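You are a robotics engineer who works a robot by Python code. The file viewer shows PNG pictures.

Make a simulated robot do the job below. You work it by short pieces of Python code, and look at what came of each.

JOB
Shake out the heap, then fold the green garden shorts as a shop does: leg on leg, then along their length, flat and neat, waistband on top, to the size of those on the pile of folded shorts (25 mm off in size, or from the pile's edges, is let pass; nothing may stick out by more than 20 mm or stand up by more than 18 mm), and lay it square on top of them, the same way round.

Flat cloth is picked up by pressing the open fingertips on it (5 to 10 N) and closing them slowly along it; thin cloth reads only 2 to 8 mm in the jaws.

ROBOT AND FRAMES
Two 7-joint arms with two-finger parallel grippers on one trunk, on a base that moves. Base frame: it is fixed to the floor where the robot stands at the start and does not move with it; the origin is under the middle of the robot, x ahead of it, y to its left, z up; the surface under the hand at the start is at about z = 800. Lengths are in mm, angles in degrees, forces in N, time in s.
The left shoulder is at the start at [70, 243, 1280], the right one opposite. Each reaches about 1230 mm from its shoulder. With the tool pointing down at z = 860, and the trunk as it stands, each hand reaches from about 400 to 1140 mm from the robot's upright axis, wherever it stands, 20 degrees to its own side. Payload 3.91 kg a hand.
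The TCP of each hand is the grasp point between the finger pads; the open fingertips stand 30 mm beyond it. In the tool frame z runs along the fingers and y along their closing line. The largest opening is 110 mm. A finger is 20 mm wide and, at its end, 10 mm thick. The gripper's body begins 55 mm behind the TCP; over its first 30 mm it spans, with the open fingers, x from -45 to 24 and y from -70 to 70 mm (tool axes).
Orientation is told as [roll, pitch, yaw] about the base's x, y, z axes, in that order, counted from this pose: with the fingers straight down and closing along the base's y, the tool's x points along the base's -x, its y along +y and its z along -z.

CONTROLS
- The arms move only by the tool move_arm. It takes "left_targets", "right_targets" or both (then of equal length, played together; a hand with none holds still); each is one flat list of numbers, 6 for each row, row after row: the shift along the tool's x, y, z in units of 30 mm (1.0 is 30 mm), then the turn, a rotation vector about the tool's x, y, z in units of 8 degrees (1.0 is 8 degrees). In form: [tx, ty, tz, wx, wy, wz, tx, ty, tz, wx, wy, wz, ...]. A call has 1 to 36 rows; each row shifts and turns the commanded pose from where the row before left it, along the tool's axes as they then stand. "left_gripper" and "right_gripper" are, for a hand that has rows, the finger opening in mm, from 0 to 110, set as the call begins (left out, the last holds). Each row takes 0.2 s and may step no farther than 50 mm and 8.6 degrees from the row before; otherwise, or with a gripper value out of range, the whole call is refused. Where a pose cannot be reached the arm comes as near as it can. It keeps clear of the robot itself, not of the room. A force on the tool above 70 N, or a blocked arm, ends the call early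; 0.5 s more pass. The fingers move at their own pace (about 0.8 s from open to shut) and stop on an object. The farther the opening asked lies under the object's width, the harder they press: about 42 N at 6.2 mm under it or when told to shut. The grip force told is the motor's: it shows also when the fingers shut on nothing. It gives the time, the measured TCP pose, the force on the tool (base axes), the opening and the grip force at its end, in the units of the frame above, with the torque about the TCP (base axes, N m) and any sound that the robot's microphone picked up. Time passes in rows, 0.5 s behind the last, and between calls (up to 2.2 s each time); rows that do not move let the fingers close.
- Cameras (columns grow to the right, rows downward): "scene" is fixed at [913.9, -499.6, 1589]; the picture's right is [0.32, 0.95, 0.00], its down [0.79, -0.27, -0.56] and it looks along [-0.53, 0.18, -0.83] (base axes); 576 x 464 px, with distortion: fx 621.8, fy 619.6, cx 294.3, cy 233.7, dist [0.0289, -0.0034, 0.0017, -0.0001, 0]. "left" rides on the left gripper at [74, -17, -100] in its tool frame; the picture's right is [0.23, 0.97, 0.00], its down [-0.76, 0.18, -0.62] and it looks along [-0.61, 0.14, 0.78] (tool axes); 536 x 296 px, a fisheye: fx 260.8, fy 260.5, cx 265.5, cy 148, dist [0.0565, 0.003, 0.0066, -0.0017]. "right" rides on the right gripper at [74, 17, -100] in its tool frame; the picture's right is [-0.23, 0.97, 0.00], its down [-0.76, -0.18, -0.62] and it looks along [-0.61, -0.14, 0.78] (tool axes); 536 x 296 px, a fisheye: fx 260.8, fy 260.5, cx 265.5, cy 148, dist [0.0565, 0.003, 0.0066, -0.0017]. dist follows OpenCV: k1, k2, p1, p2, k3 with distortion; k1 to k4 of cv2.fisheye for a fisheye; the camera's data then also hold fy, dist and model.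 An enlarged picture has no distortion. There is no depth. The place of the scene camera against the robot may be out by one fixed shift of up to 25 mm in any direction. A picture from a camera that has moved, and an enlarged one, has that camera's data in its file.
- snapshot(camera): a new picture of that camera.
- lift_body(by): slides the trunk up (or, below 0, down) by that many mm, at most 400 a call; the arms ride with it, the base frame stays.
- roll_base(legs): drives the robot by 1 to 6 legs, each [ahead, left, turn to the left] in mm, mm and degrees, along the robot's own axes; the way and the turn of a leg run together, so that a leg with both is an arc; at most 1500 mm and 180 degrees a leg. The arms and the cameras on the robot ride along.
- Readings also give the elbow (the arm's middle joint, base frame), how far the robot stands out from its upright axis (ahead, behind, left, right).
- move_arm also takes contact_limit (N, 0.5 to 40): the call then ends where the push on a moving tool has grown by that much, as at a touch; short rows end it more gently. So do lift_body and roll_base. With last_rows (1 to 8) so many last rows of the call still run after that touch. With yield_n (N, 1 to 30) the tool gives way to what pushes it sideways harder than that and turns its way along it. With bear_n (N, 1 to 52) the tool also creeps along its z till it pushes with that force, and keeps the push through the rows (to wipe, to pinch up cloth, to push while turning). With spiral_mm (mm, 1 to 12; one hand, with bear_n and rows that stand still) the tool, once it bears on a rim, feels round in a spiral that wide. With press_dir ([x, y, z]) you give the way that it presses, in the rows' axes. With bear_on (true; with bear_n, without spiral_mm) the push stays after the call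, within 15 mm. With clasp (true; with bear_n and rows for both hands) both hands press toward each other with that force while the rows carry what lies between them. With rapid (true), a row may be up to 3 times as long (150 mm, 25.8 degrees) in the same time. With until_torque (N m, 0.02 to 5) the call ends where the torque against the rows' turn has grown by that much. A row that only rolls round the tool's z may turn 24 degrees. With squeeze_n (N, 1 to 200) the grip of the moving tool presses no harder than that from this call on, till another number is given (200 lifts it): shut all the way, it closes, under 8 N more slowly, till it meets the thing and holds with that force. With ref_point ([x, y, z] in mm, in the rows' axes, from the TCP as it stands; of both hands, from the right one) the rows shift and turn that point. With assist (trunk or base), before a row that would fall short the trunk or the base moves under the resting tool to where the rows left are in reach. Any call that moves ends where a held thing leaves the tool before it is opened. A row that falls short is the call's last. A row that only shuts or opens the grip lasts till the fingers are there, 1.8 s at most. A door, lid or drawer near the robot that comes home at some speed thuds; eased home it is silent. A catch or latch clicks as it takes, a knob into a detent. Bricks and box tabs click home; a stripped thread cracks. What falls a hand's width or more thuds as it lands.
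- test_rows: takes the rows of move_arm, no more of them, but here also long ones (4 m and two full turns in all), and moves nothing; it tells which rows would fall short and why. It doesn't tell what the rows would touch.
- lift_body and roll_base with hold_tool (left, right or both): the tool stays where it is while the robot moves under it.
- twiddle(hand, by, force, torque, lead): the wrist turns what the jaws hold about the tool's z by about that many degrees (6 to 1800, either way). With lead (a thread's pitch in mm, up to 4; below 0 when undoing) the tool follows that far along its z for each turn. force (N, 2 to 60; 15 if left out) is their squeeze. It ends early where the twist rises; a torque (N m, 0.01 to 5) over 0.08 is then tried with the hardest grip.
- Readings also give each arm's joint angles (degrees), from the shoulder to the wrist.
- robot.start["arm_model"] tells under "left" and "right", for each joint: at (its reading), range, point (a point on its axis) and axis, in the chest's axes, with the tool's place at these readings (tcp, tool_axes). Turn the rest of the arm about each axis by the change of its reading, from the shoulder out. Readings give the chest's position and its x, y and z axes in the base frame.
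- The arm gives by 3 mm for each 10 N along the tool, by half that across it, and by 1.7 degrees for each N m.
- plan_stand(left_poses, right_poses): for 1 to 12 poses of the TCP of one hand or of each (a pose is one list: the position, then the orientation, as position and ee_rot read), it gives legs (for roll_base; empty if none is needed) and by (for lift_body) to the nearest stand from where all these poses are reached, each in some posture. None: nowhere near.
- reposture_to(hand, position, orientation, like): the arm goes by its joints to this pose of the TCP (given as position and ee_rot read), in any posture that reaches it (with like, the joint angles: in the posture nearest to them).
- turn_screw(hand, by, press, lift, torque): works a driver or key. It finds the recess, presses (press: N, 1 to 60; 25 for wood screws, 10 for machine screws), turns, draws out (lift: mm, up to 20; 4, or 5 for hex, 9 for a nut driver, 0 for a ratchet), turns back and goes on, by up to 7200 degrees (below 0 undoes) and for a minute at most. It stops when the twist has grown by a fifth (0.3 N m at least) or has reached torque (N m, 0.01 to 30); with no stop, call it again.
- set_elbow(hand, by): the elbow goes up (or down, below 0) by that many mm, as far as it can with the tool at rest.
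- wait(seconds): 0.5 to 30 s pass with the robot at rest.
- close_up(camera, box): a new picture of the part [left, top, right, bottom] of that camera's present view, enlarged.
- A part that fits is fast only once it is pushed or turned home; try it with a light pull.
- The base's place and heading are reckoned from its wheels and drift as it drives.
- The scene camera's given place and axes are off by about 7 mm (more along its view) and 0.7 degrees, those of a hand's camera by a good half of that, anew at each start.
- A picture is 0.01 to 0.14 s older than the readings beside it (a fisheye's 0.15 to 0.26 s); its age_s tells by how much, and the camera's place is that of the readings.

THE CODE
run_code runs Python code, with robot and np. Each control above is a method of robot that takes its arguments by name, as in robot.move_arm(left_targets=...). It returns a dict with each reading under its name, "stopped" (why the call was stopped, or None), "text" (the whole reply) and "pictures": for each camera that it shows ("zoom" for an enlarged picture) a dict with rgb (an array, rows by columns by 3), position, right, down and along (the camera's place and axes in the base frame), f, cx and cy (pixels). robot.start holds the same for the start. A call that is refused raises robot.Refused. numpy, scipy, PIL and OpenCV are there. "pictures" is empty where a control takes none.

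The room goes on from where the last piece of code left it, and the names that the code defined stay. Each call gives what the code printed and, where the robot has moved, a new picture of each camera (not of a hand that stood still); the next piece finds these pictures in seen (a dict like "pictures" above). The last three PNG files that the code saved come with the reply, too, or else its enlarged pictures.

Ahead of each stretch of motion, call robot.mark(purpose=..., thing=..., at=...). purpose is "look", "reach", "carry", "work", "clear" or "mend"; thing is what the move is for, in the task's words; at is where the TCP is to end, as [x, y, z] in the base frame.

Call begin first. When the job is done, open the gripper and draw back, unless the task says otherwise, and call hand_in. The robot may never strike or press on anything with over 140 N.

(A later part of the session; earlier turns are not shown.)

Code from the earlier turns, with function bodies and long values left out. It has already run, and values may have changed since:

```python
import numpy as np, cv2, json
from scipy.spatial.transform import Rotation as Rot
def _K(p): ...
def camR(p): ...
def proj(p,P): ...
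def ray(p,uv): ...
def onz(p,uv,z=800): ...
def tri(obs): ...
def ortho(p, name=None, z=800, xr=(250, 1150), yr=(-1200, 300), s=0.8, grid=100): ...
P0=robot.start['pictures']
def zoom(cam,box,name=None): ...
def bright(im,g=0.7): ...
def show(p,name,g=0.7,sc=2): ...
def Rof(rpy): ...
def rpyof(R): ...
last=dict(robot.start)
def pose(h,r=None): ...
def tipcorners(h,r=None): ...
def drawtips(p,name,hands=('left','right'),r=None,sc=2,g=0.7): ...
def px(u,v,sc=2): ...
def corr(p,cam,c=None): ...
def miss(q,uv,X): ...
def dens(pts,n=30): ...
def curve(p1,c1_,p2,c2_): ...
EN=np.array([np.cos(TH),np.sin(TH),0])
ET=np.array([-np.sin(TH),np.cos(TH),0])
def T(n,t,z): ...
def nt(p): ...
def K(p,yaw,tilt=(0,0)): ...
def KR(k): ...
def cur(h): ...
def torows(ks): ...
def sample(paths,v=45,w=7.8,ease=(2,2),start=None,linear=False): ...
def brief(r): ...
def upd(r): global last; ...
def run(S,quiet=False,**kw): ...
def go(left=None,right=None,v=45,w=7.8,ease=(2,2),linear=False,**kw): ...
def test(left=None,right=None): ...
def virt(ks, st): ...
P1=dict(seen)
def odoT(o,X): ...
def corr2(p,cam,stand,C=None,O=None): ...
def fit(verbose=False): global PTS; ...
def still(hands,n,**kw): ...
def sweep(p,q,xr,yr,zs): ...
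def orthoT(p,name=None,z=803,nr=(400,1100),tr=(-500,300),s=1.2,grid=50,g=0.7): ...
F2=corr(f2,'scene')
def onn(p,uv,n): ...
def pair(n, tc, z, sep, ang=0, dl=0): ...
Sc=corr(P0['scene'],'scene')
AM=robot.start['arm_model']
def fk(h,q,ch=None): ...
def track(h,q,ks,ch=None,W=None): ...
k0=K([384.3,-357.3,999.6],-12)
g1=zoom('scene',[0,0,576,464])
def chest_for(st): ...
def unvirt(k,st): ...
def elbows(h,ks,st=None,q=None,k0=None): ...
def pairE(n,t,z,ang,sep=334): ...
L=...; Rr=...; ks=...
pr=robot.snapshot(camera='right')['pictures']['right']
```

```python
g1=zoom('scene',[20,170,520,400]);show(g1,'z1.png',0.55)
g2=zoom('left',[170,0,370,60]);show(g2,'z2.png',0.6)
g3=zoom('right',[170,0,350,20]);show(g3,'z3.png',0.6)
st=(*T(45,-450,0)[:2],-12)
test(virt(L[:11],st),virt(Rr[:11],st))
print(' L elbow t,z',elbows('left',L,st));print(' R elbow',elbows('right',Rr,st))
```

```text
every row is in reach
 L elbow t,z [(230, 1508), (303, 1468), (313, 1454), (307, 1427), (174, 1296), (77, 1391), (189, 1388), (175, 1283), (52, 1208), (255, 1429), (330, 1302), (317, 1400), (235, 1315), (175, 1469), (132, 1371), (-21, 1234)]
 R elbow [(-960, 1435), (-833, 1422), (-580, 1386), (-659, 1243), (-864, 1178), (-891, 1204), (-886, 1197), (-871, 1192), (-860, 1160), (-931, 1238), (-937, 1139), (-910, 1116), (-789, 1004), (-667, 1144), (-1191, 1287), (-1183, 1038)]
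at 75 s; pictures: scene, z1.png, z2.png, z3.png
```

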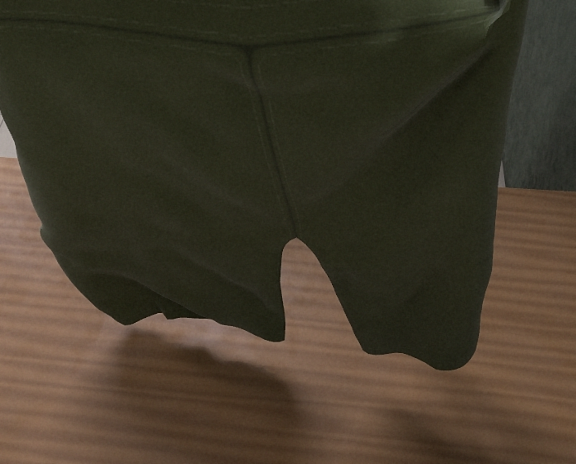

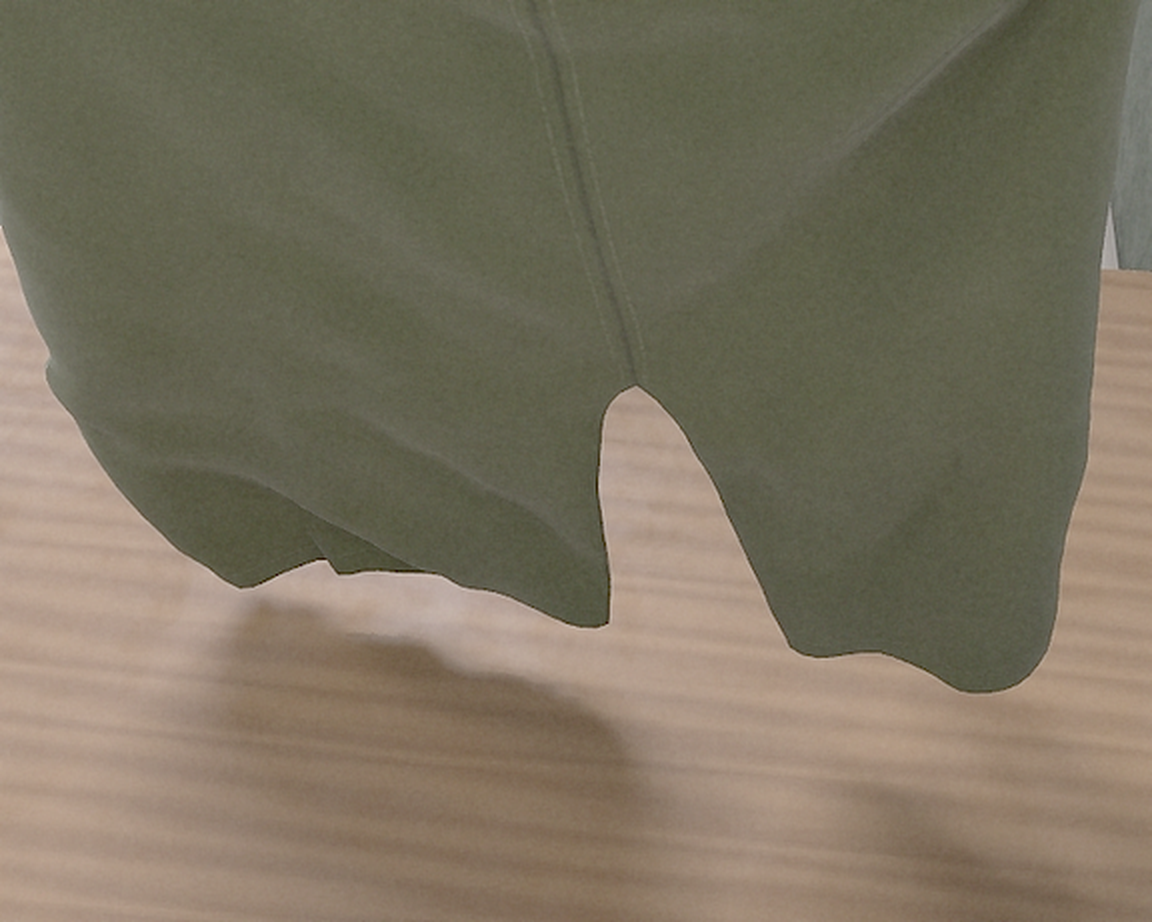

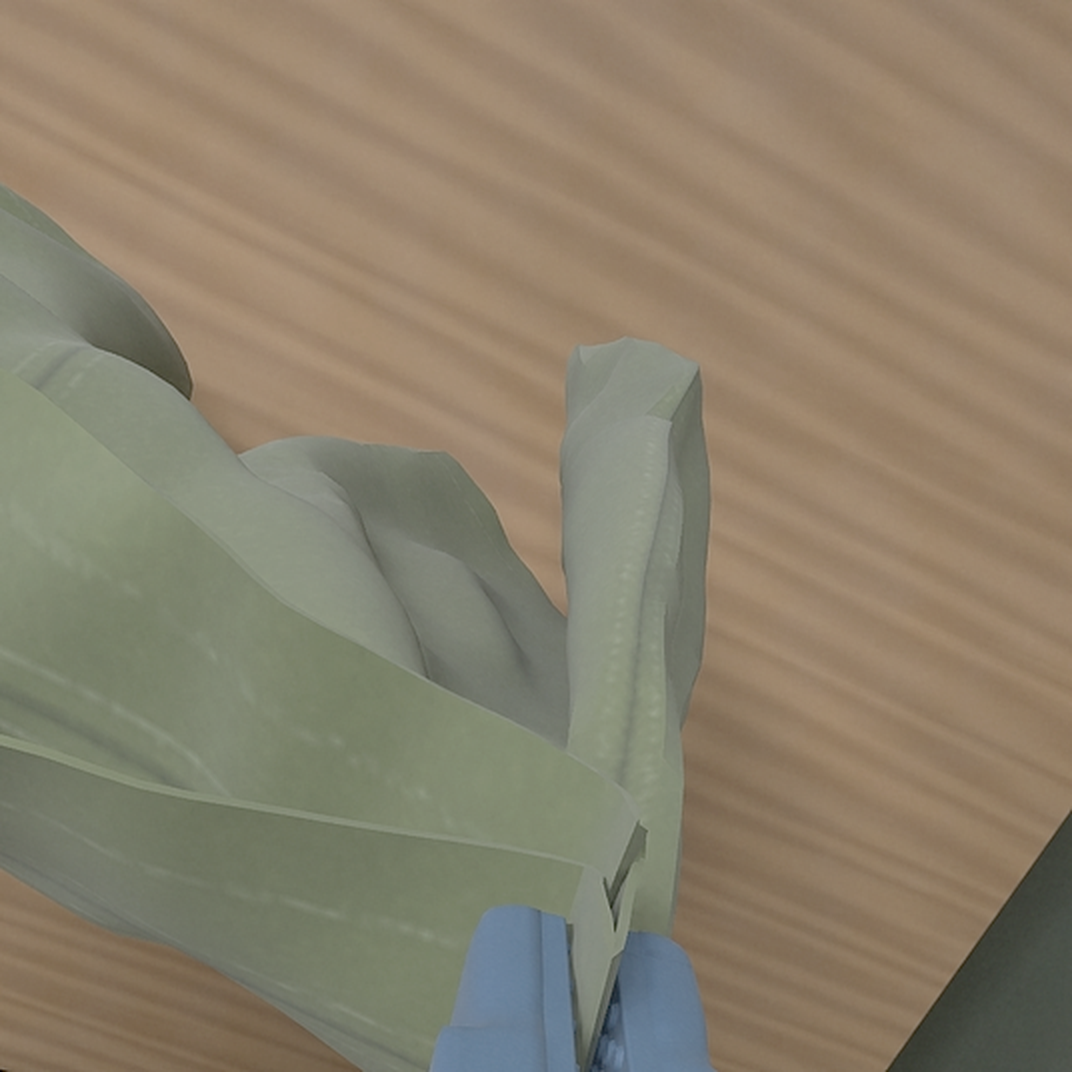

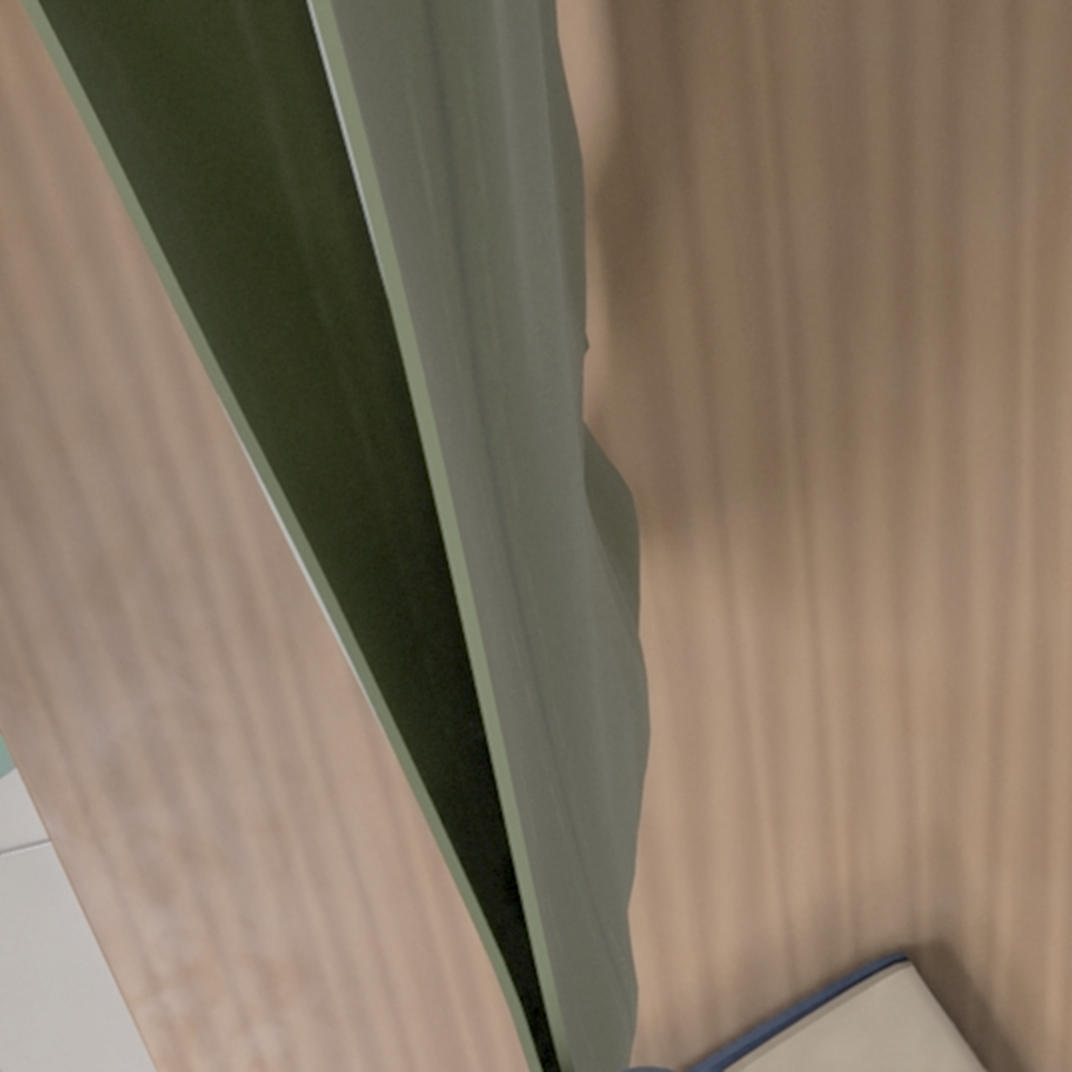

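```python
G2=corr(g2,'left')
print('flap',nt(onz(G2,[px(630,340),px(698,362),px(690,700),px(570,620),px(445,452),px(240,455)],880)).round())
b=last['robot x, y, heading']
d=Rot.from_euler('z',-b[2],degrees=True).apply([st[0]-b[0],st[1]-b[1],0]);print(d)
robot.mark(purpose='mend',thing='stand clear of the wall with the green shorts',at=[float(v) for v in cur('left')[:3]+[st[0]-b[0],st[1]-b[1],0]])
r=upd(robot.roll_base(legs=[[float(d[0]),float(d[1]),0.]]));brief(r);print(r['robot x, y, heading'],nt(np.array(r['left_elbow'])))
```

```text
flap [[ 655.   29.]
 [ 652.   57.]
 [ 774.  113.]
 [ 761.   47.]
 [ 718.  -27.]
 [ 749. -106.]]
[ -45.1742579  -199.10286916    0.        ]
t 76.9 stopped: None
  left [551.0, -448.7, 1352.2] [-0.5, -0.9, -15.5] F [-0.2, -0.8, -1.5] w 4.1 grip 42.4 q [129.9, 40.3, -108.9, 110.7, -60.6, 86.8, -118.7] elb [389.0, 33.0, 1550.0]
  right [420.1, -752.9, 1354.1] [1.0, -0.3, -113.0] F [-0.1, 0.9, -1.2] w 1.9 grip 37.2 q [112.0, 51.8, -83.4, 119.7, -67.4, 103.3, -7.9] elb [129.0, -1149.0, 1420.0]
   ['the left forearm leant on something, up to 6 N', 'stops so far: 1']
[-132.3, -432.7, -12.2] [345.18226075 182.37106915]
at 77 s; pictures: scene, right, left
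```

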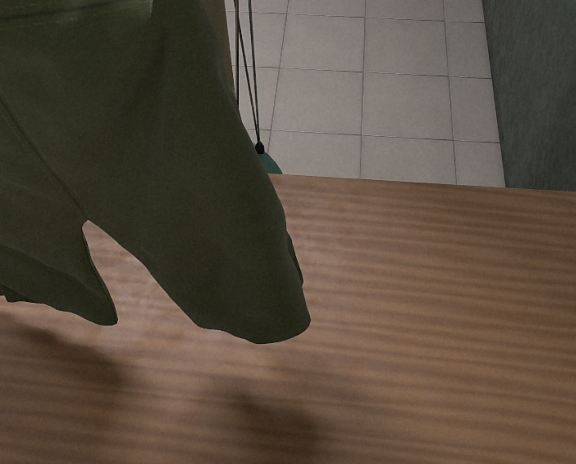

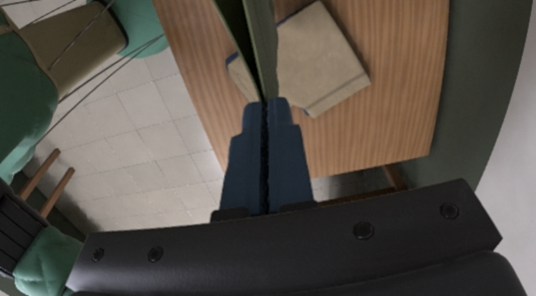

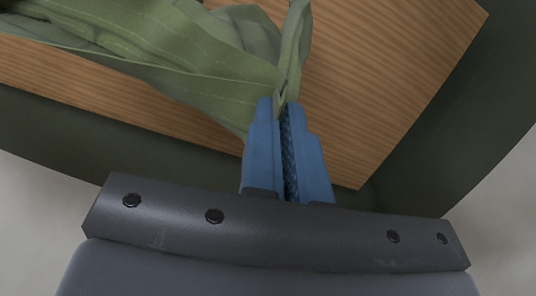

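```python
def Kt(tip,yaw,tilt=(0,0)):
    k=K(tip,yaw,tilt);k[:3]=np.asarray(tip,float)-30*KR(k)[:,2];return k
def tipof(k): return k[:3]+30*KR(k)[:,2]
def pairT(n,tc,z,sep,ang=0,dl=0,tl=0,tr=0,dz=0):
    # fingertip places; tl,tr: fingers lean toward the side that will lie underneath
    a=np.radians(ang);u=-np.sin(a)*EN+np.cos(a)*ET;c=T(n,tc,z)
    return Kt(c+u*sep/2+[0,0,dz],-23+ang+dl,u[:2]*tl),Kt(c-u*sep/2,-113+ang,u[:2]*tr)
a,b=pairT(720,-270,1330,334,dl=-8,tl=50)
S1_=sample({'left':[a],'right':[b]},v=35)
seq=[(720,1330),(780,1365),(780,1365),(670,1325),(670,1325),(780,1365),(780,1365),(670,1325),(670,1325),(760,1350),(760,1350),(725,1330),(725,1330),(725,1330)]
S={'left':[a],'right':[b]}
for n_,z_ in seq:
    a_,b_=pairT(n_,-270,z_,334,dl=-8,tl=50);S['left'].append(a_);S['right'].append(b_)
S={h:np.array(v) for h,v in S.items()}
print(elbows('left',[a,S['left'][2],S['left'][4]]),elbows('right',[b,S['right'][2],S['right'][4]]))
t_=robot.test_rows(left_targets=torows(np.vstack([S1_['left'],S['left'][1:]])),right_targets=torows(np.vstack([S1_['right'],S['right'][1:]])));print(t_['text'])
```

```text
[(179, 1483), (117, 1485), (170, 1487)] [(-957, 1436), (-904, 1447), (-923, 1439)]
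left hand would fall short: row 9, 10, 11, 12, 13, 15, 16, 17, 19, 20, 21, 22, 23 (row 9: joint 3, 6 at its end (1 is at the shoulder); short by 4.0 mm and 2.0 degrees; the last pose is in reach with the trunk moved by 50.0 mm; with assist the robot looks for a place from which the rows are in reach)
at 80 s; pictures: scene
```

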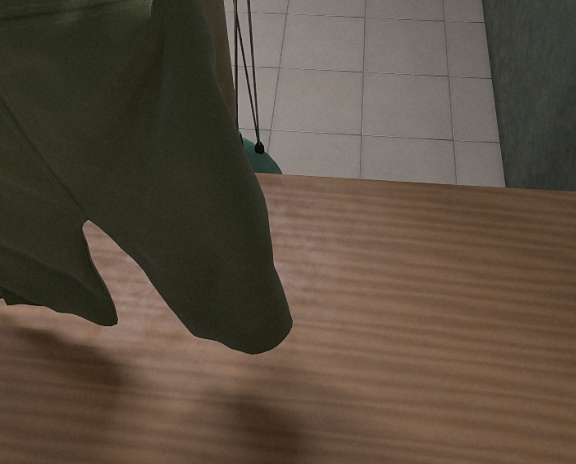

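```python
def shake(n,tc,z,ang,dl,tl,sep=334):
    a=np.radians(ang);f=np.array([np.cos(a),np.sin(a)])
    seq=[(0,0),(55,35),(55,35),(-55,-3),(-55,-3),(55,35),(55,35),(-55,-3),(-55,-3),(35,20),(35,20),(0,0),(0,0),(0,0)]
    ks=[pairT(n+f[0]*d,tc+f[1]*d,z+h,sep,ang,dl=dl,tl=tl) for d,h in seq]
    return {'left':np.array([k[0] for k in ks]),'right':np.array([k[1] for k in ks])}
for n_,tc,ang,tl in[(735,-270,45,45),(740,-250,60,50),(740,-260,30,40)]:
    S=shake(n_,tc,1328,ang,-8,tl);S1_=sample({h:[S[h][0]] for h in S},v=35)
    print(ang,elbows('left',S['left'][[0,1,3]]),elbows('right',S['right'][[0,1,3]]))
    t_=robot.test_rows(**{h+'_targets':torows(np.vstack([S1_[h],S[h][1:]])) for h in S});print(t_['text'])
```

```text
45 [(251, 1470), (247, 1477), (252, 1475)] [(-961, 1413), (-803, 1434), (-878, 1408)]
every row is in reach
60 [(280, 1448), (280, 1453), (279, 1457)] [(-965, 1413), (-738, 1435), (-823, 1407)]
every row is in reach
30 [(223, 1483), (214, 1492), (235, 1486)] [(-966, 1418), (-833, 1437), (-895, 1415)]
every row is in reach
at 83 s; pictures: scene
```

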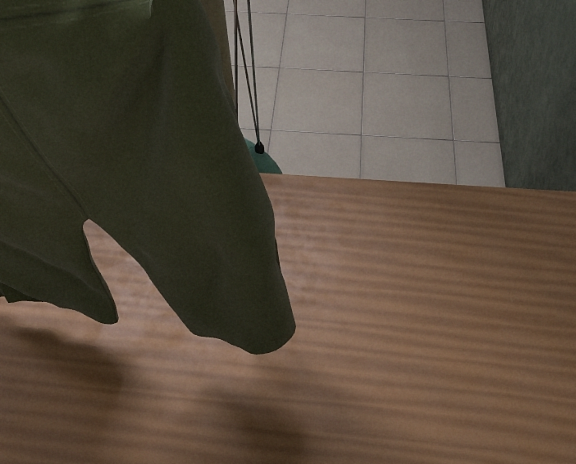

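```python
def elb(): 
    e=nt(np.array(last['left_elbow']));print('left elbow n,t',e.round());return e[1]
S=shake(735,-270,1328,45,-8,45)
robot.mark(purpose='work',thing='shake out the green shorts',at=[float(v) for v in S['left'][0][:3]])
r=go(left=[S['left'][0]],right=[S['right'][0]],v=35)
if elb()<290 and not r['stopped']:
    S={h:np.vstack([cur(h),S[h][1:]]) for h in S}
    r=run(S,rapid=True);elb()
```

```text
rows 9
t 85.6 stopped: None
  left [526.8, -375.0, 1349.4] [-8.0, 44.2, 10.8] F [1.5, -1.6, -1.6] w 4.1 grip 42.1 q [123.5, 50.2, -110.5, 105.2, -24.2, 93.4, -101.2] elb [380.0, 107.0, 1474.0]
  right [631.5, -692.0, 1358.3] [0.3, 0.0, -68.2] F [-1.0, 1.3, -1.2] w 1.9 grip 37.4 q [108.5, 32.6, -86.1, 91.4, -74.3, 102.6, -62.8] elb [271.0, -1034.0, 1433.0]
   ["left joints allow a turn about the tool's z of: [100.0, -290.0]", "right joints allow a turn about the tool's z of: [260.0, -110.0]", 'stops so far: 1']
left elbow n,t [308. 247.]
rows 13
t 89.1 stopped: None
  left [532.9, -369.6, 1346.6] [-7.9, 44.9, 10.9] F [1.5, -1.8, -1.4] w 4.1 grip 42.4 q [123.8, 50.2, -111.1, 105.0, -23.7, 93.6, -101.4] elb [380.0, 108.0, 1476.0]
  right [639.8, -686.1, 1355.1] [-0.5, -0.4, -67.7] F [-0.8, 2.1, -1.5] w 1.9 grip 37.4 q [114.2, 32.0, -94.4, 90.8, -70.0, 98.1, -64.9] elb [260.0, -1026.0, 1473.0]
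   ["left joints allow a turn about the tool's z of: [100.0, -290.0]", "right joints allow a turn about the tool's z of: [260.0, -110.0]", 'stops so far: 1']
left elbow n,t [308. 248.]
at 89 s; pictures: scene, right, left
```

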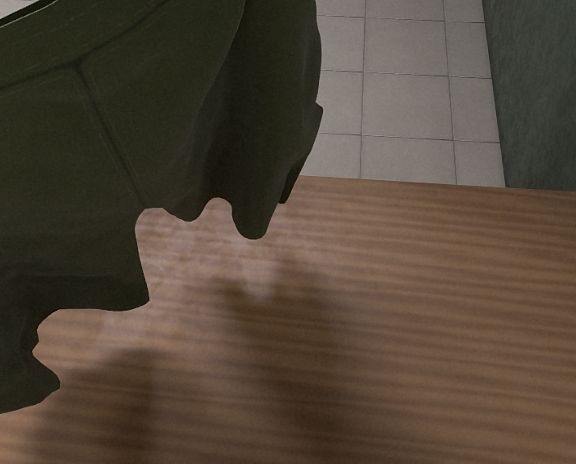

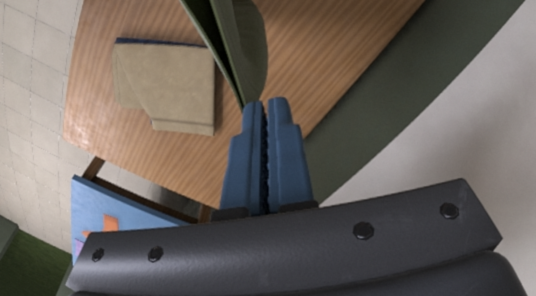

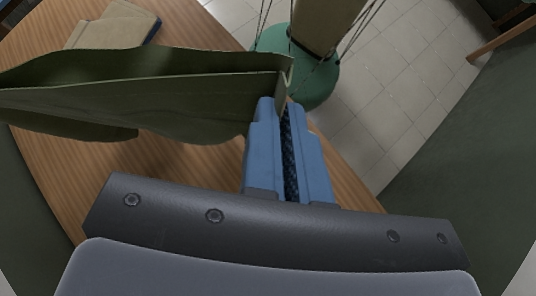

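```python
r=upd(robot.wait(seconds=2));brief(r)
h1=zoom('scene',[0,0,400,440]);show(h1,'z1.png',0.5)
h2=zoom('left',[0,30,380,260]);show(h2,'z2.png',0.6)
h3=zoom('right',[150,0,350,20]);show(h3,'z3.png',0.6)
```

```text
t 93.8 stopped: None
  left [528.7, -372.4, 1348.8] [-7.8, 44.6, 10.9] F [1.9, -1.9, -1.5] w 4.1 grip 42.5 q [123.7, 50.2, -111.1, 104.9, -23.9, 93.7, -101.6] elb [380.0, 107.0, 1475.0]
  right [634.4, -690.2, 1357.6] [-0.2, -0.3, -67.8] F [-0.8, 2.1, -1.3] w 1.9 grip 37.4 q [114.2, 32.0, -94.4, 90.8, -70.0, 98.1, -64.9] elb [260.0, -1026.0, 1473.0]
   ['stops so far: 1']
at 96 s; pictures: scene, left, z1.png, z2.png, z3.png
```

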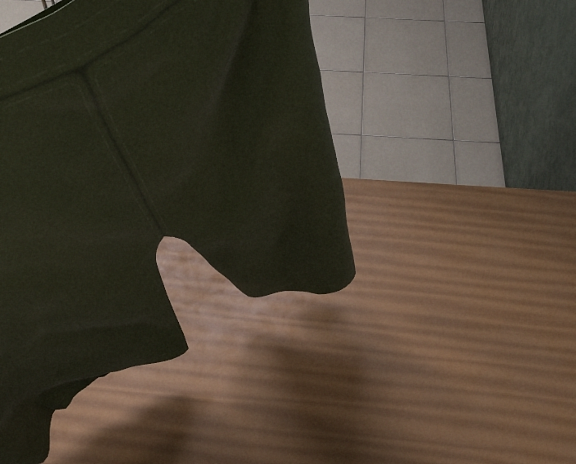

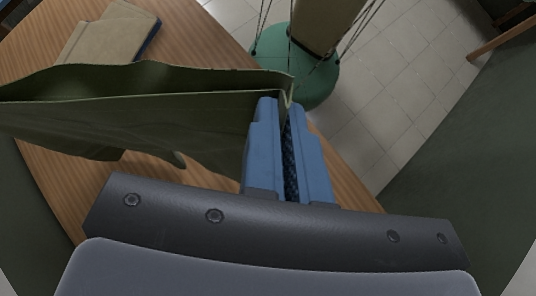

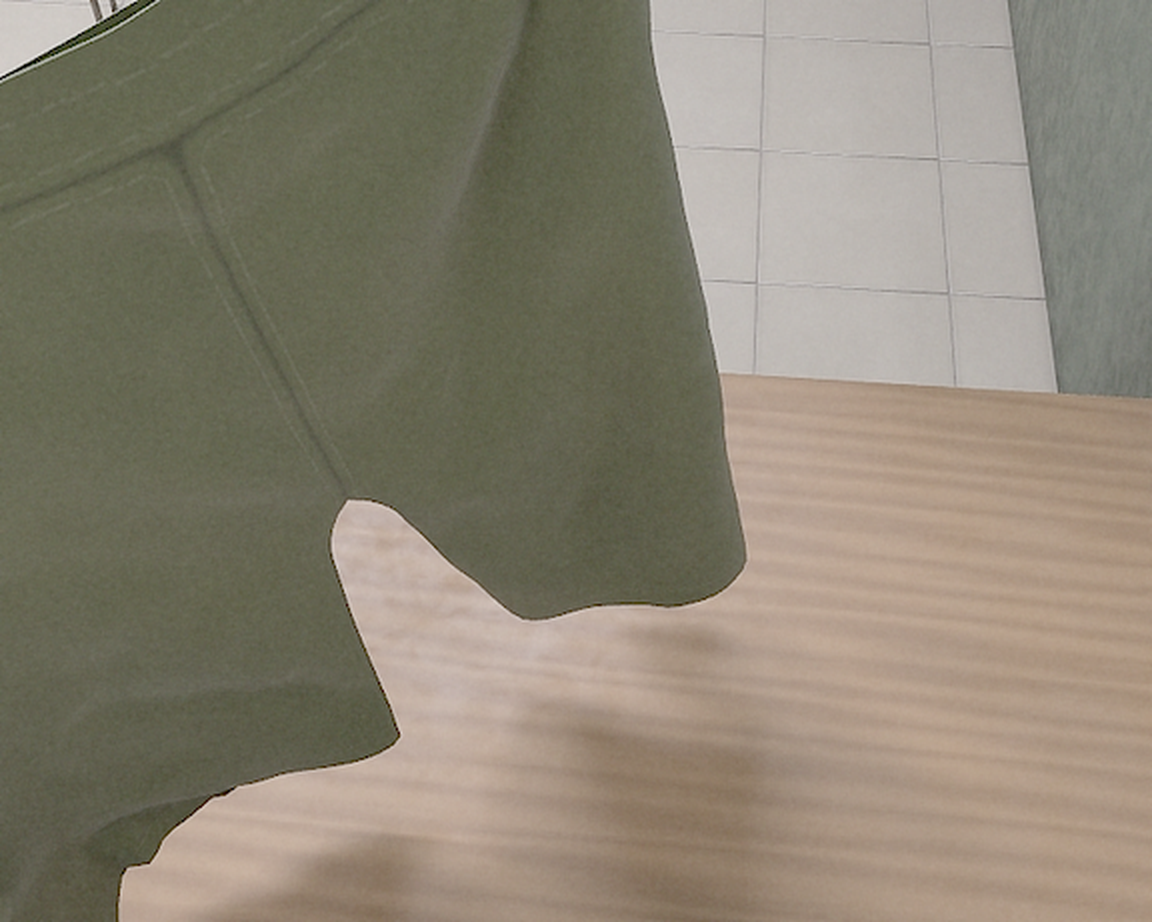

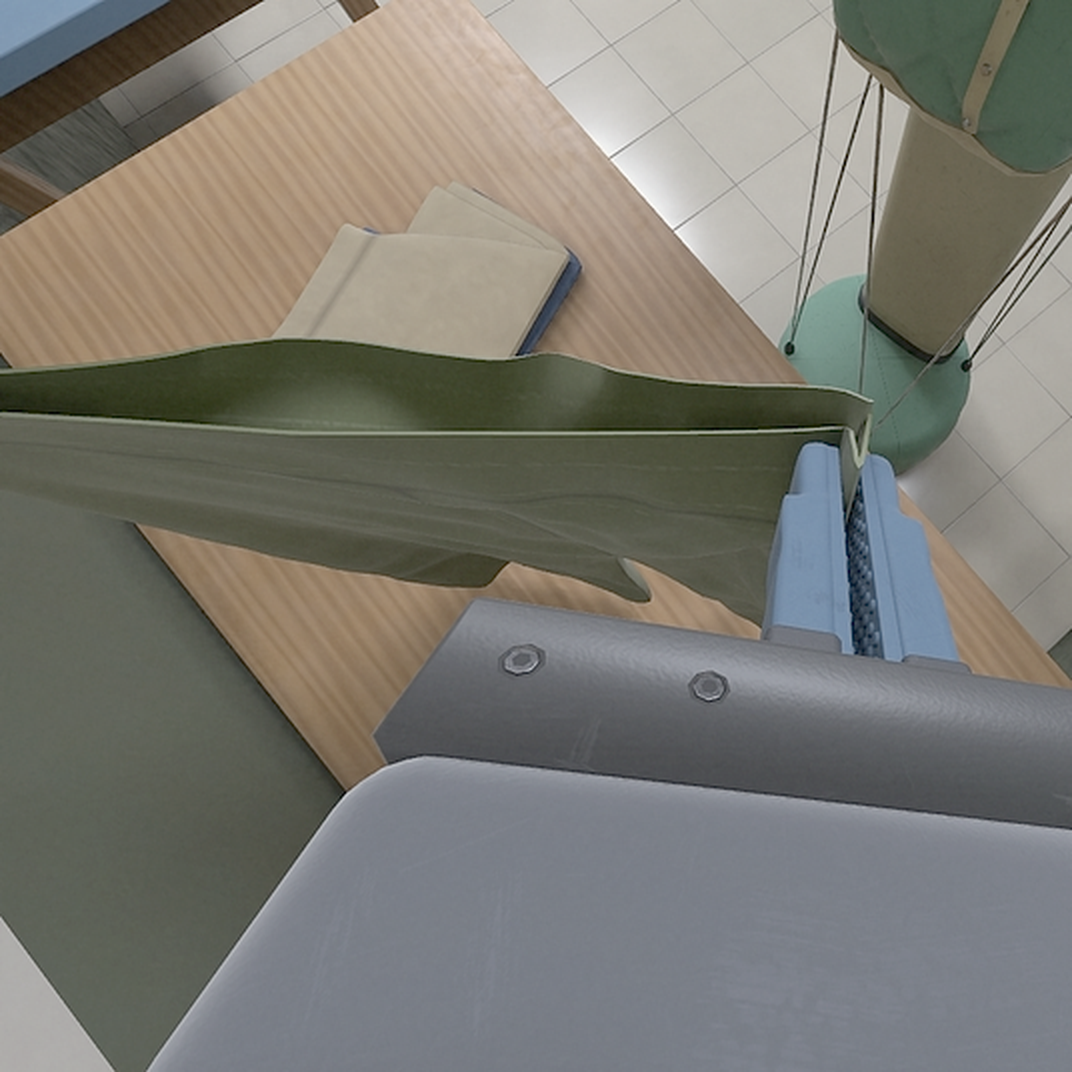

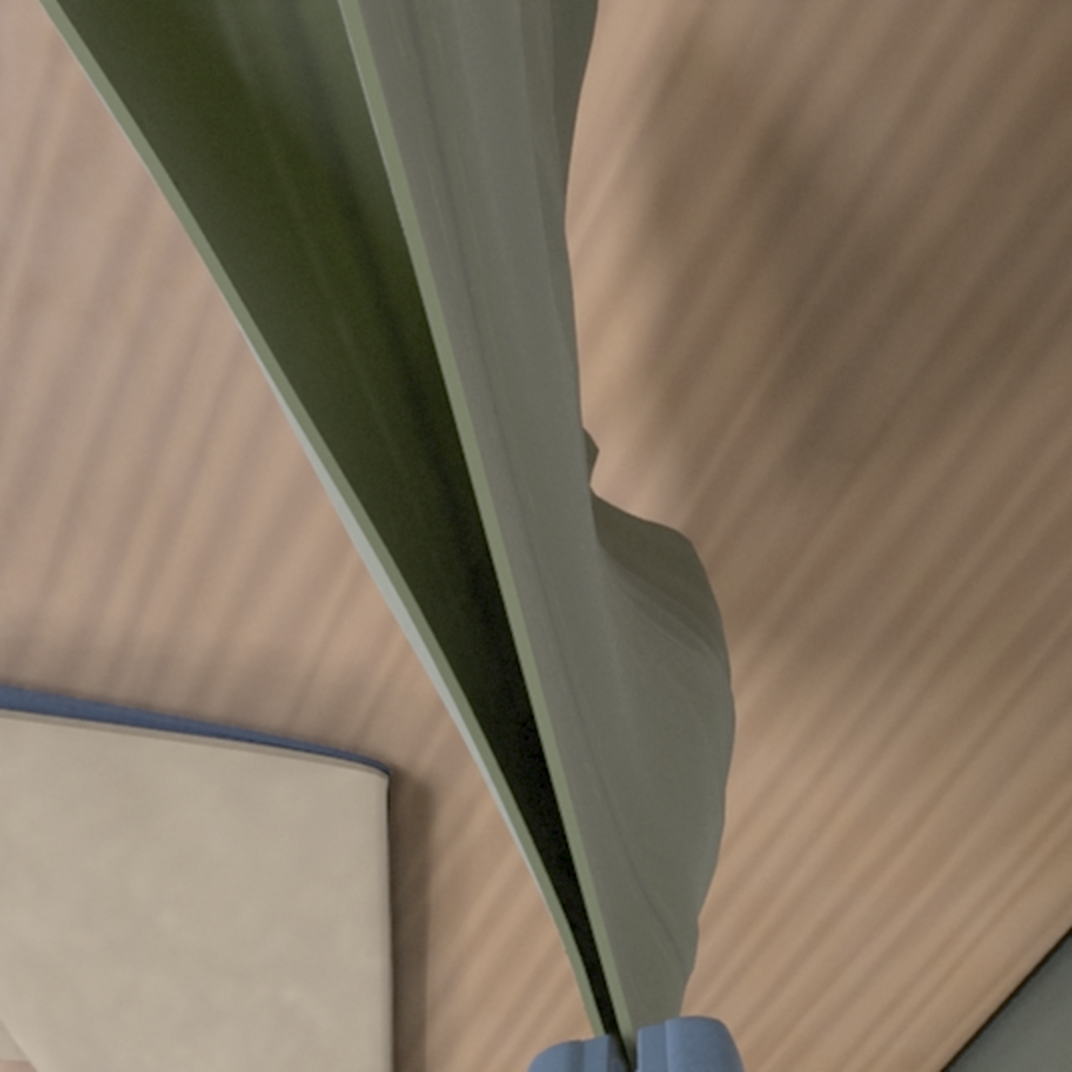

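```python
H1=corr(h1,'scene');H2=corr(h2,'left')
for n_,o in {'L inner':[(H1,px(528,618)),(H2,px(645,598))],'R inner':[(H1,px(400,738)),(H2,px(488,585))],'seam':[(H1,px(172,148)),(H2,px(345,505))]}.items():
    X,e=tri(o);print(n_,nt(X).round(),X[2],e)
print(nt(tipof(cur('left'))),tipof(cur('left'))[2],nt(tipof(cur('right'))),tipof(cur('right'))[2])
ks=[pairT(715,-120,1315,331,70,dl=-6,tl=28),pairT(700,0,1290,331,84,dl=-4,tl=12)]
print(elbows('left',[k[0] for k in ks]),elbows('right',[k[1] for k in ks]))
test([k[0] for k in ks],[k[1] for k in ks]);
```

```text
L inner [ 740. -192.] 1000.6 [28.5, 28.5]
R inner [ 817. -249.] 1054.7 [46.0, 46.0]
seam [ 741. -256.] 1288.7 [2.7, 2.7]
[ 617.12792292 -151.2357999 ] 1327.63685197725 [ 853.68857286 -387.63761036] 1327.600594000338
[(310, 1455), (327, 1430)] [(-787, 1459), (-577, 1434)]
every row is in reach
at 98 s; pictures: scene
```

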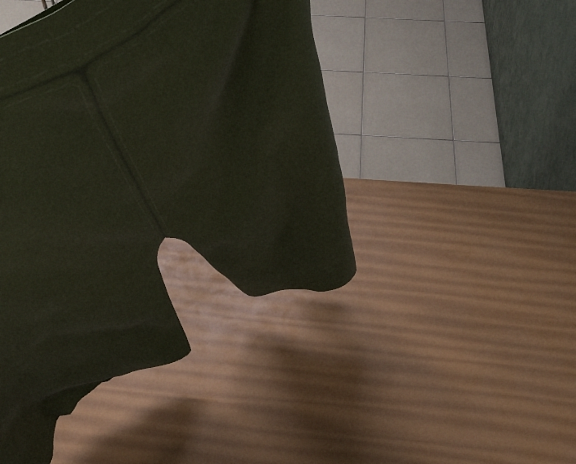

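```python
def onplane(p,uv,P,N):
    D=ray(p,uv);o=np.asarray(p['position']);return o+D*(((P-o)@N)/(D@N))[:,None]
tl_,tr_=tipof(cur('left')),tipof(cur('right'));N=np.cross(tl_-tr_,[0,0,1]);N/=np.linalg.norm(N)
X=onplane(H1,[px(*u) for u in[(172,148),(348,500),(528,618),(400,738),(670,606),(220,795)]],tl_,N);u=(tl_-tr_)/np.linalg.norm(tl_-tr_)
print(np.c_[(X-(tl_+tr_)/2)@u,X[:,2]].round())
X=onplane(F2,[px(*u) for u in[(483,215),(580,548),(735,708),(550,740),(240,707)]],T(730,0,0),EN);print(np.c_[nt(X),X[:,2]].round())
```

```text
[[  12. 1274.]
 [  30. 1048.]
 [ 120.  816.]
 [  14.  787.]
 [ 248.  674.]
 [ -91.  874.]]
[[ 730. -155. 1249.]
 [ 730. -123. 1018.]
 [ 730.  -27.  824.]
 [ 730. -146.  745.]
 [ 730. -357.  768.]]
at 98 s; pictures: none, as the robot has not moved
```

```python
ks=[pairT(718,-120,1318,331,70,dl=-6,tl=28),pairT(700,0,1300,331,84,dl=-4,tl=10)]
robot.mark(purpose='carry',thing='lay the green shorts out flat',at=[float(v) for v in ks[-1][0][:3]])
r=go(left=[k[0] for k in ks],right=[k[1] for k in ks],v=28,w=5,ease=(2,4));elb()
```

```text
rows 17
t 103.4 stopped: None
  left [502.6, -191.1, 1329.7] [-0.6, 10.1, 56.6] F [0.7, -0.1, -1.5] w 4.1 grip 42.4 q [143.0, 70.0, -121.1, 121.6, -57.7, 92.7, -62.1] elb [232.0, 245.0, 1440.0]
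  right [789.2, -354.0, 1331.7] [0.0, -0.1, -29.1] F [-0.7, 0.1, -0.9] w 1.9 grip 37.5 q [108.3, -7.8, -91.8, 48.5, -73.9, 98.2, -105.8] elb [401.0, -683.0, 1446.0]
   ["left joints allow a turn about the tool's z of: [110.0, -240.0]", "right joints allow a turn about the tool's z of: [290.0, -60.0]", 'stops so far: 1']
left elbow n,t [118. 316.]
at 104 s; pictures: scene, right, left
```

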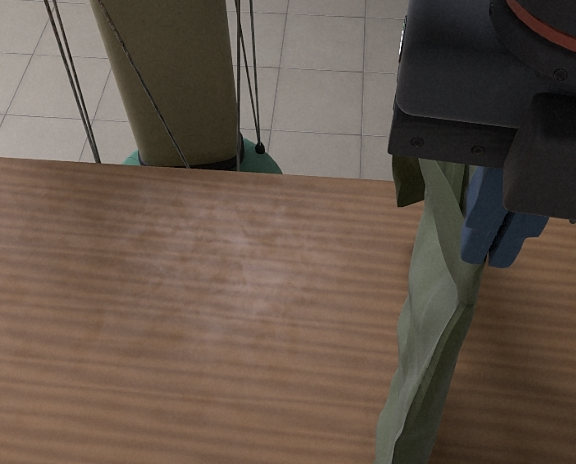

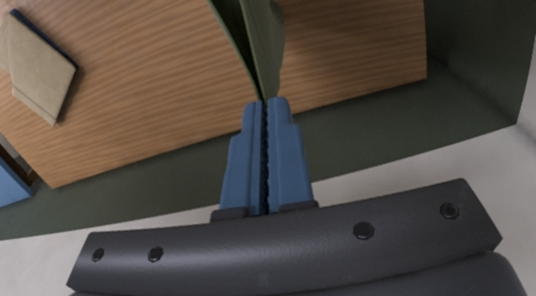

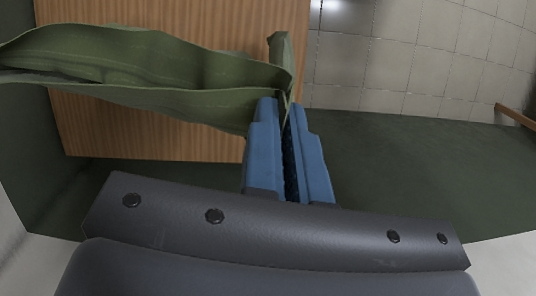

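```python
i1=zoom('scene',[340,120,500,250]);show(i1,'z1.png',0.5)
i2=zoom('left',[230,15,330,115]);show(i2,'z2.png',0.6)
i3=zoom('scene',[250,200,576,464]);show(i3,'z3.png',0.5)
```

```text
at 106 s; pictures: z1.png, z2.png, z3.png
```

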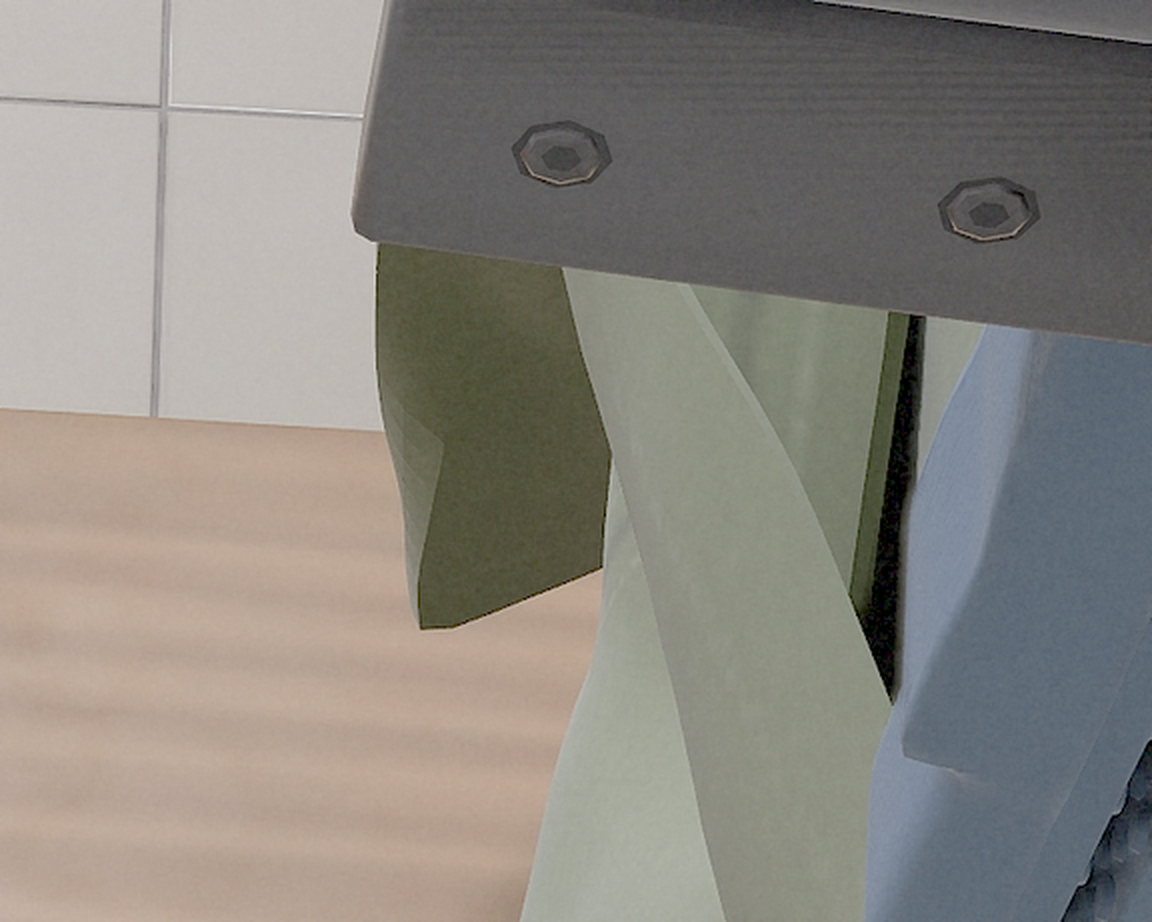

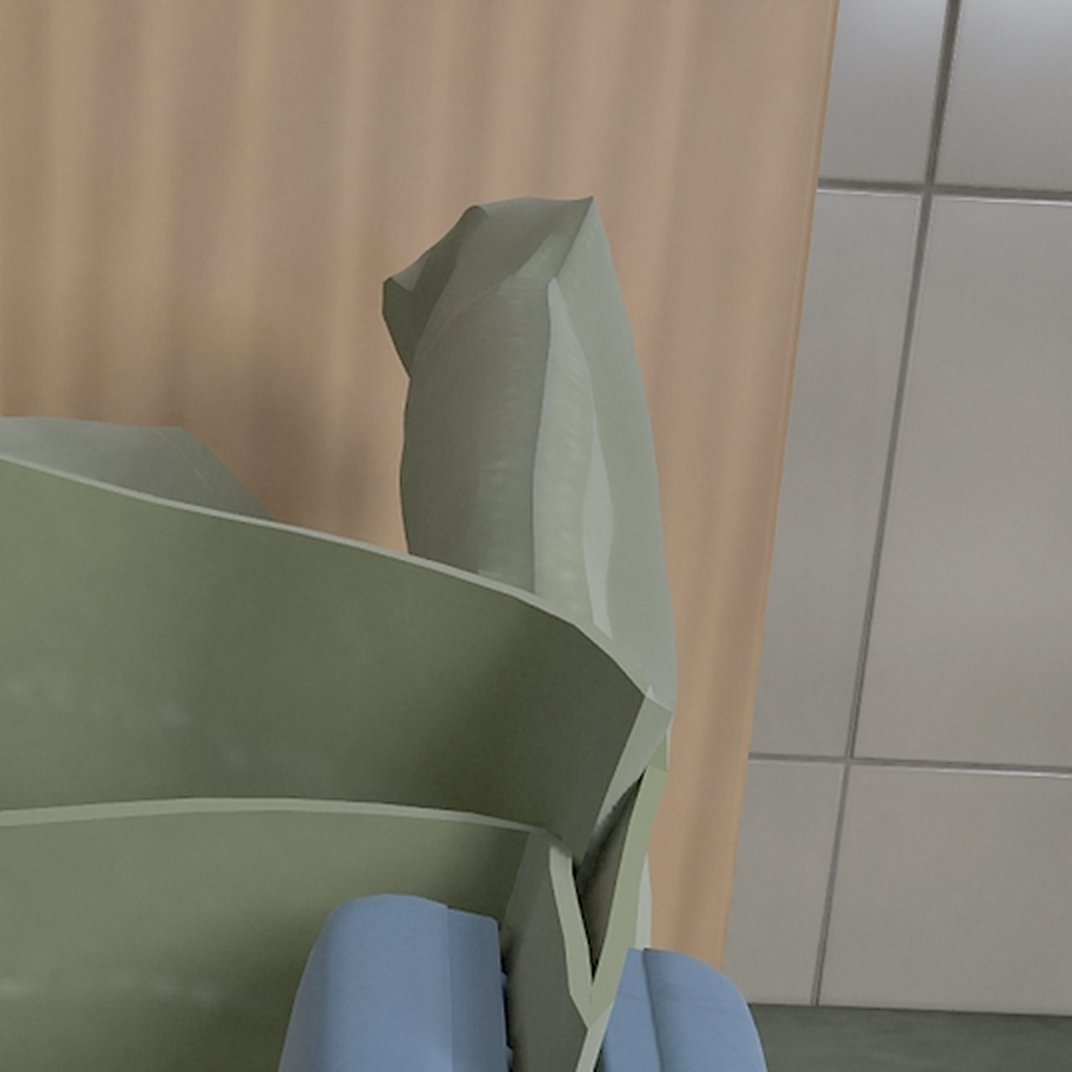

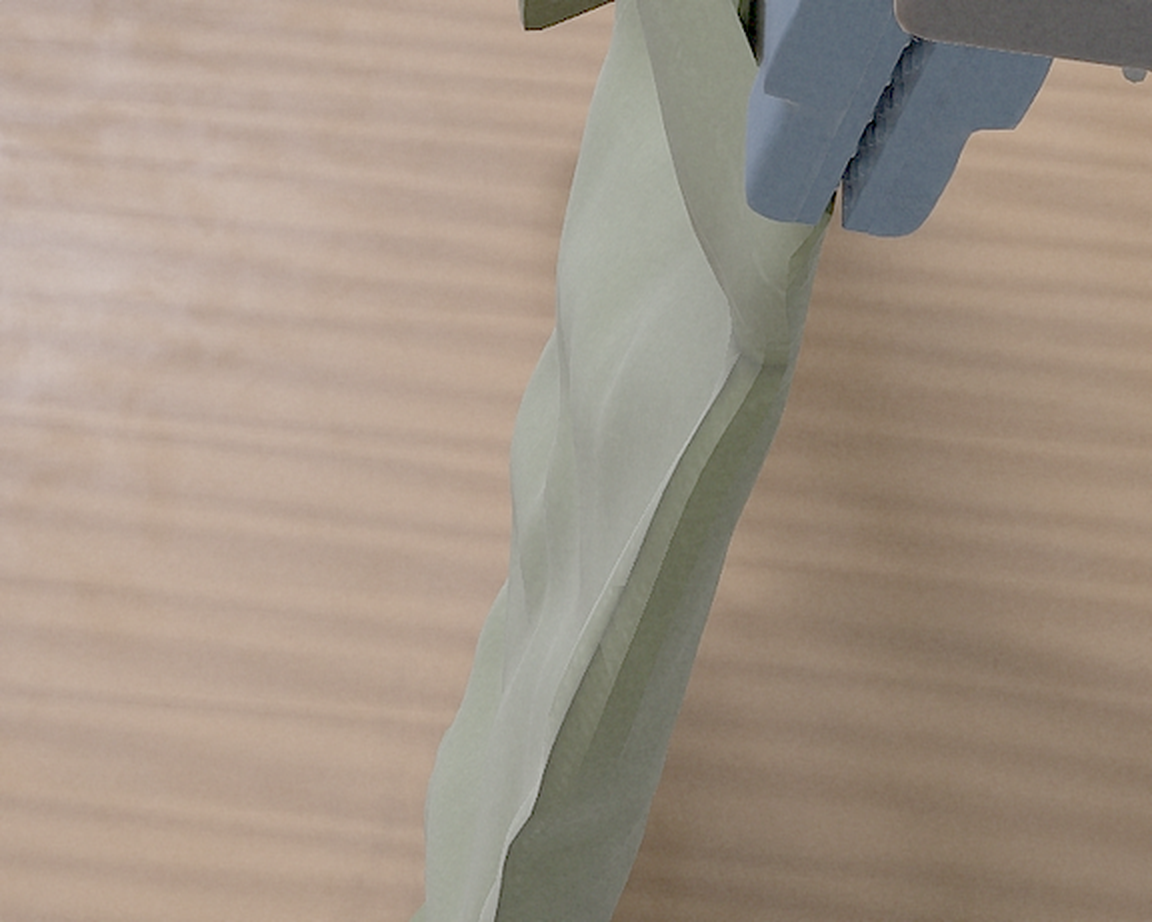

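```python
I1=corr(i1,'scene');I2=corr(i2,'left');I3=corr(i3,'scene')
for o in([(I1,px(421,628)),(I2,px(387,281))],[(I1,px(442,440)),(I2,px(478,208))],[(I1,px(378,360)),(I2,px(592,198))]):
    X,e=tri(o);print(nt(X).round(),X[2],e)
X=onn(I1,[px(602,568)],485);print(nt(X),X[:,2])
print(nt(onz(I2,[px(670,700),px(182,428),px(0,415)],850)).round())
print(nt(onz(corr(seen['scene'],'scene'),[[0,157],[380,178]],801)))
print(nt(onz(I2,[px(835,0),px(725,950)],801)))
```

```text
[533.   5.] 868.5 [0.2, 0.2]
[518.  -4.] 909.3 [7.6, 7.6]
[495. -10.] 902.5 [3.4, 3.4]
[[485.          48.57120836]] [826.46425772]
[[462.  95.]
 [577.  39.]
 [618.  38.]]
[[ 426.85161175 -609.5999665 ]
 [ 428.00884557  -11.41045446]]
[[432.42931284 -52.01140473]
 [432.85561665 171.36498882]]
at 106 s; pictures: none, as the robot has not moved
```

```python
def pz(n,tc,zl,zr,ang,sep=331,tl=8,tr=0,dl=-3):
    s=np.sqrt(sep**2-(zl-zr)**2);return pairT(n,tc,zr,s,ang,dl=dl,tl=tl,tr=tr,dz=zl-zr)
ks=[pz(600,5,1298,1300,85),pz(568,0,1255,1275,86),pz(570,-28,1198,1245,87)]
ks2=[pz(670,-36,1195,1243,88),pz(770,-45,1190,1238,88)]
print(elbows('left',[k[0] for k in ks+ks2]),elbows('right',[k[1] for k in ks+ks2]))
t_=test([k[0] for k in ks+ks2],[k[1] for k in ks+ks2])
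if 'every row' in t_['text'] and max(e[0] for e in elbows('left',[k[0] for k in ks]))<345:
    robot.mark(purpose='carry',thing='lay the green shorts out flat',at=[float(v) for v in ks[-1][0][:3]])
    r=go(left=[k[0] for k in ks],right=[k[1] for k in ks],v=20,w=5,ease=(2,2));elb()
    i2=zoom('left',[200,0,360,130]);show(i2,'z2.png',0.6)
```

```text
[(346, 1378), (351, 1339), (352, 1343), (345, 1417), (320, 1459)] [(-491, 1455), (-503, 1448), (-531, 1435), (-524, 1419), (-492, 1400)]
every row is in reach
at 106 s; pictures: scene
```

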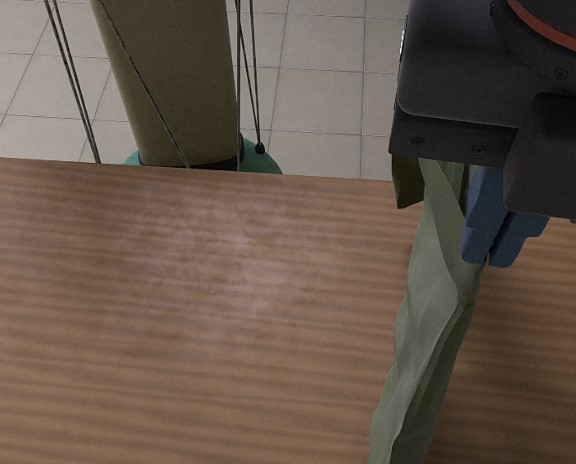

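```python
robot.mark(purpose='carry',thing='lay the green shorts out flat',at=[float(v) for v in ks[-1][0][:3]])
r=go(left=[k[0] for k in ks],right=[k[1] for k in ks],v=20,w=5,ease=(2,2));elb()
i2=zoom('left',[200,0,360,130]);show(i2,'z2.png',0.6)
```

```text
rows 14
t 109.6 stopped: None
  left [368.9, -173.8, 1227.6] [-0.6, 7.9, 60.8] F [0.8, -0.4, -1.0] w 4.1 grip 42.3 q [141.3, 83.9, -120.9, 142.1, -66.0, 92.8, -48.4] elb [167.9, 297.0, 1337.0]
  right [660.7, -323.4, 1275.4] [0.1, 0.3, -25.7] F [-0.9, 0.4, -1.4] w 1.9 grip 37.0 q [107.2, 0.4, -91.4, 76.3, -73.1, 92.3, -90.2] elb [398.0, -761.0, 1438.0]
   ["left joints allow a turn about the tool's z of: [120.0, -220.0]", "right joints allow a turn about the tool's z of: [290.0, -80.0]", 'stops so far: 1']
left elbow n,t [ 39. 339.]
at 110 s; pictures: scene, right, left, z2.png
```

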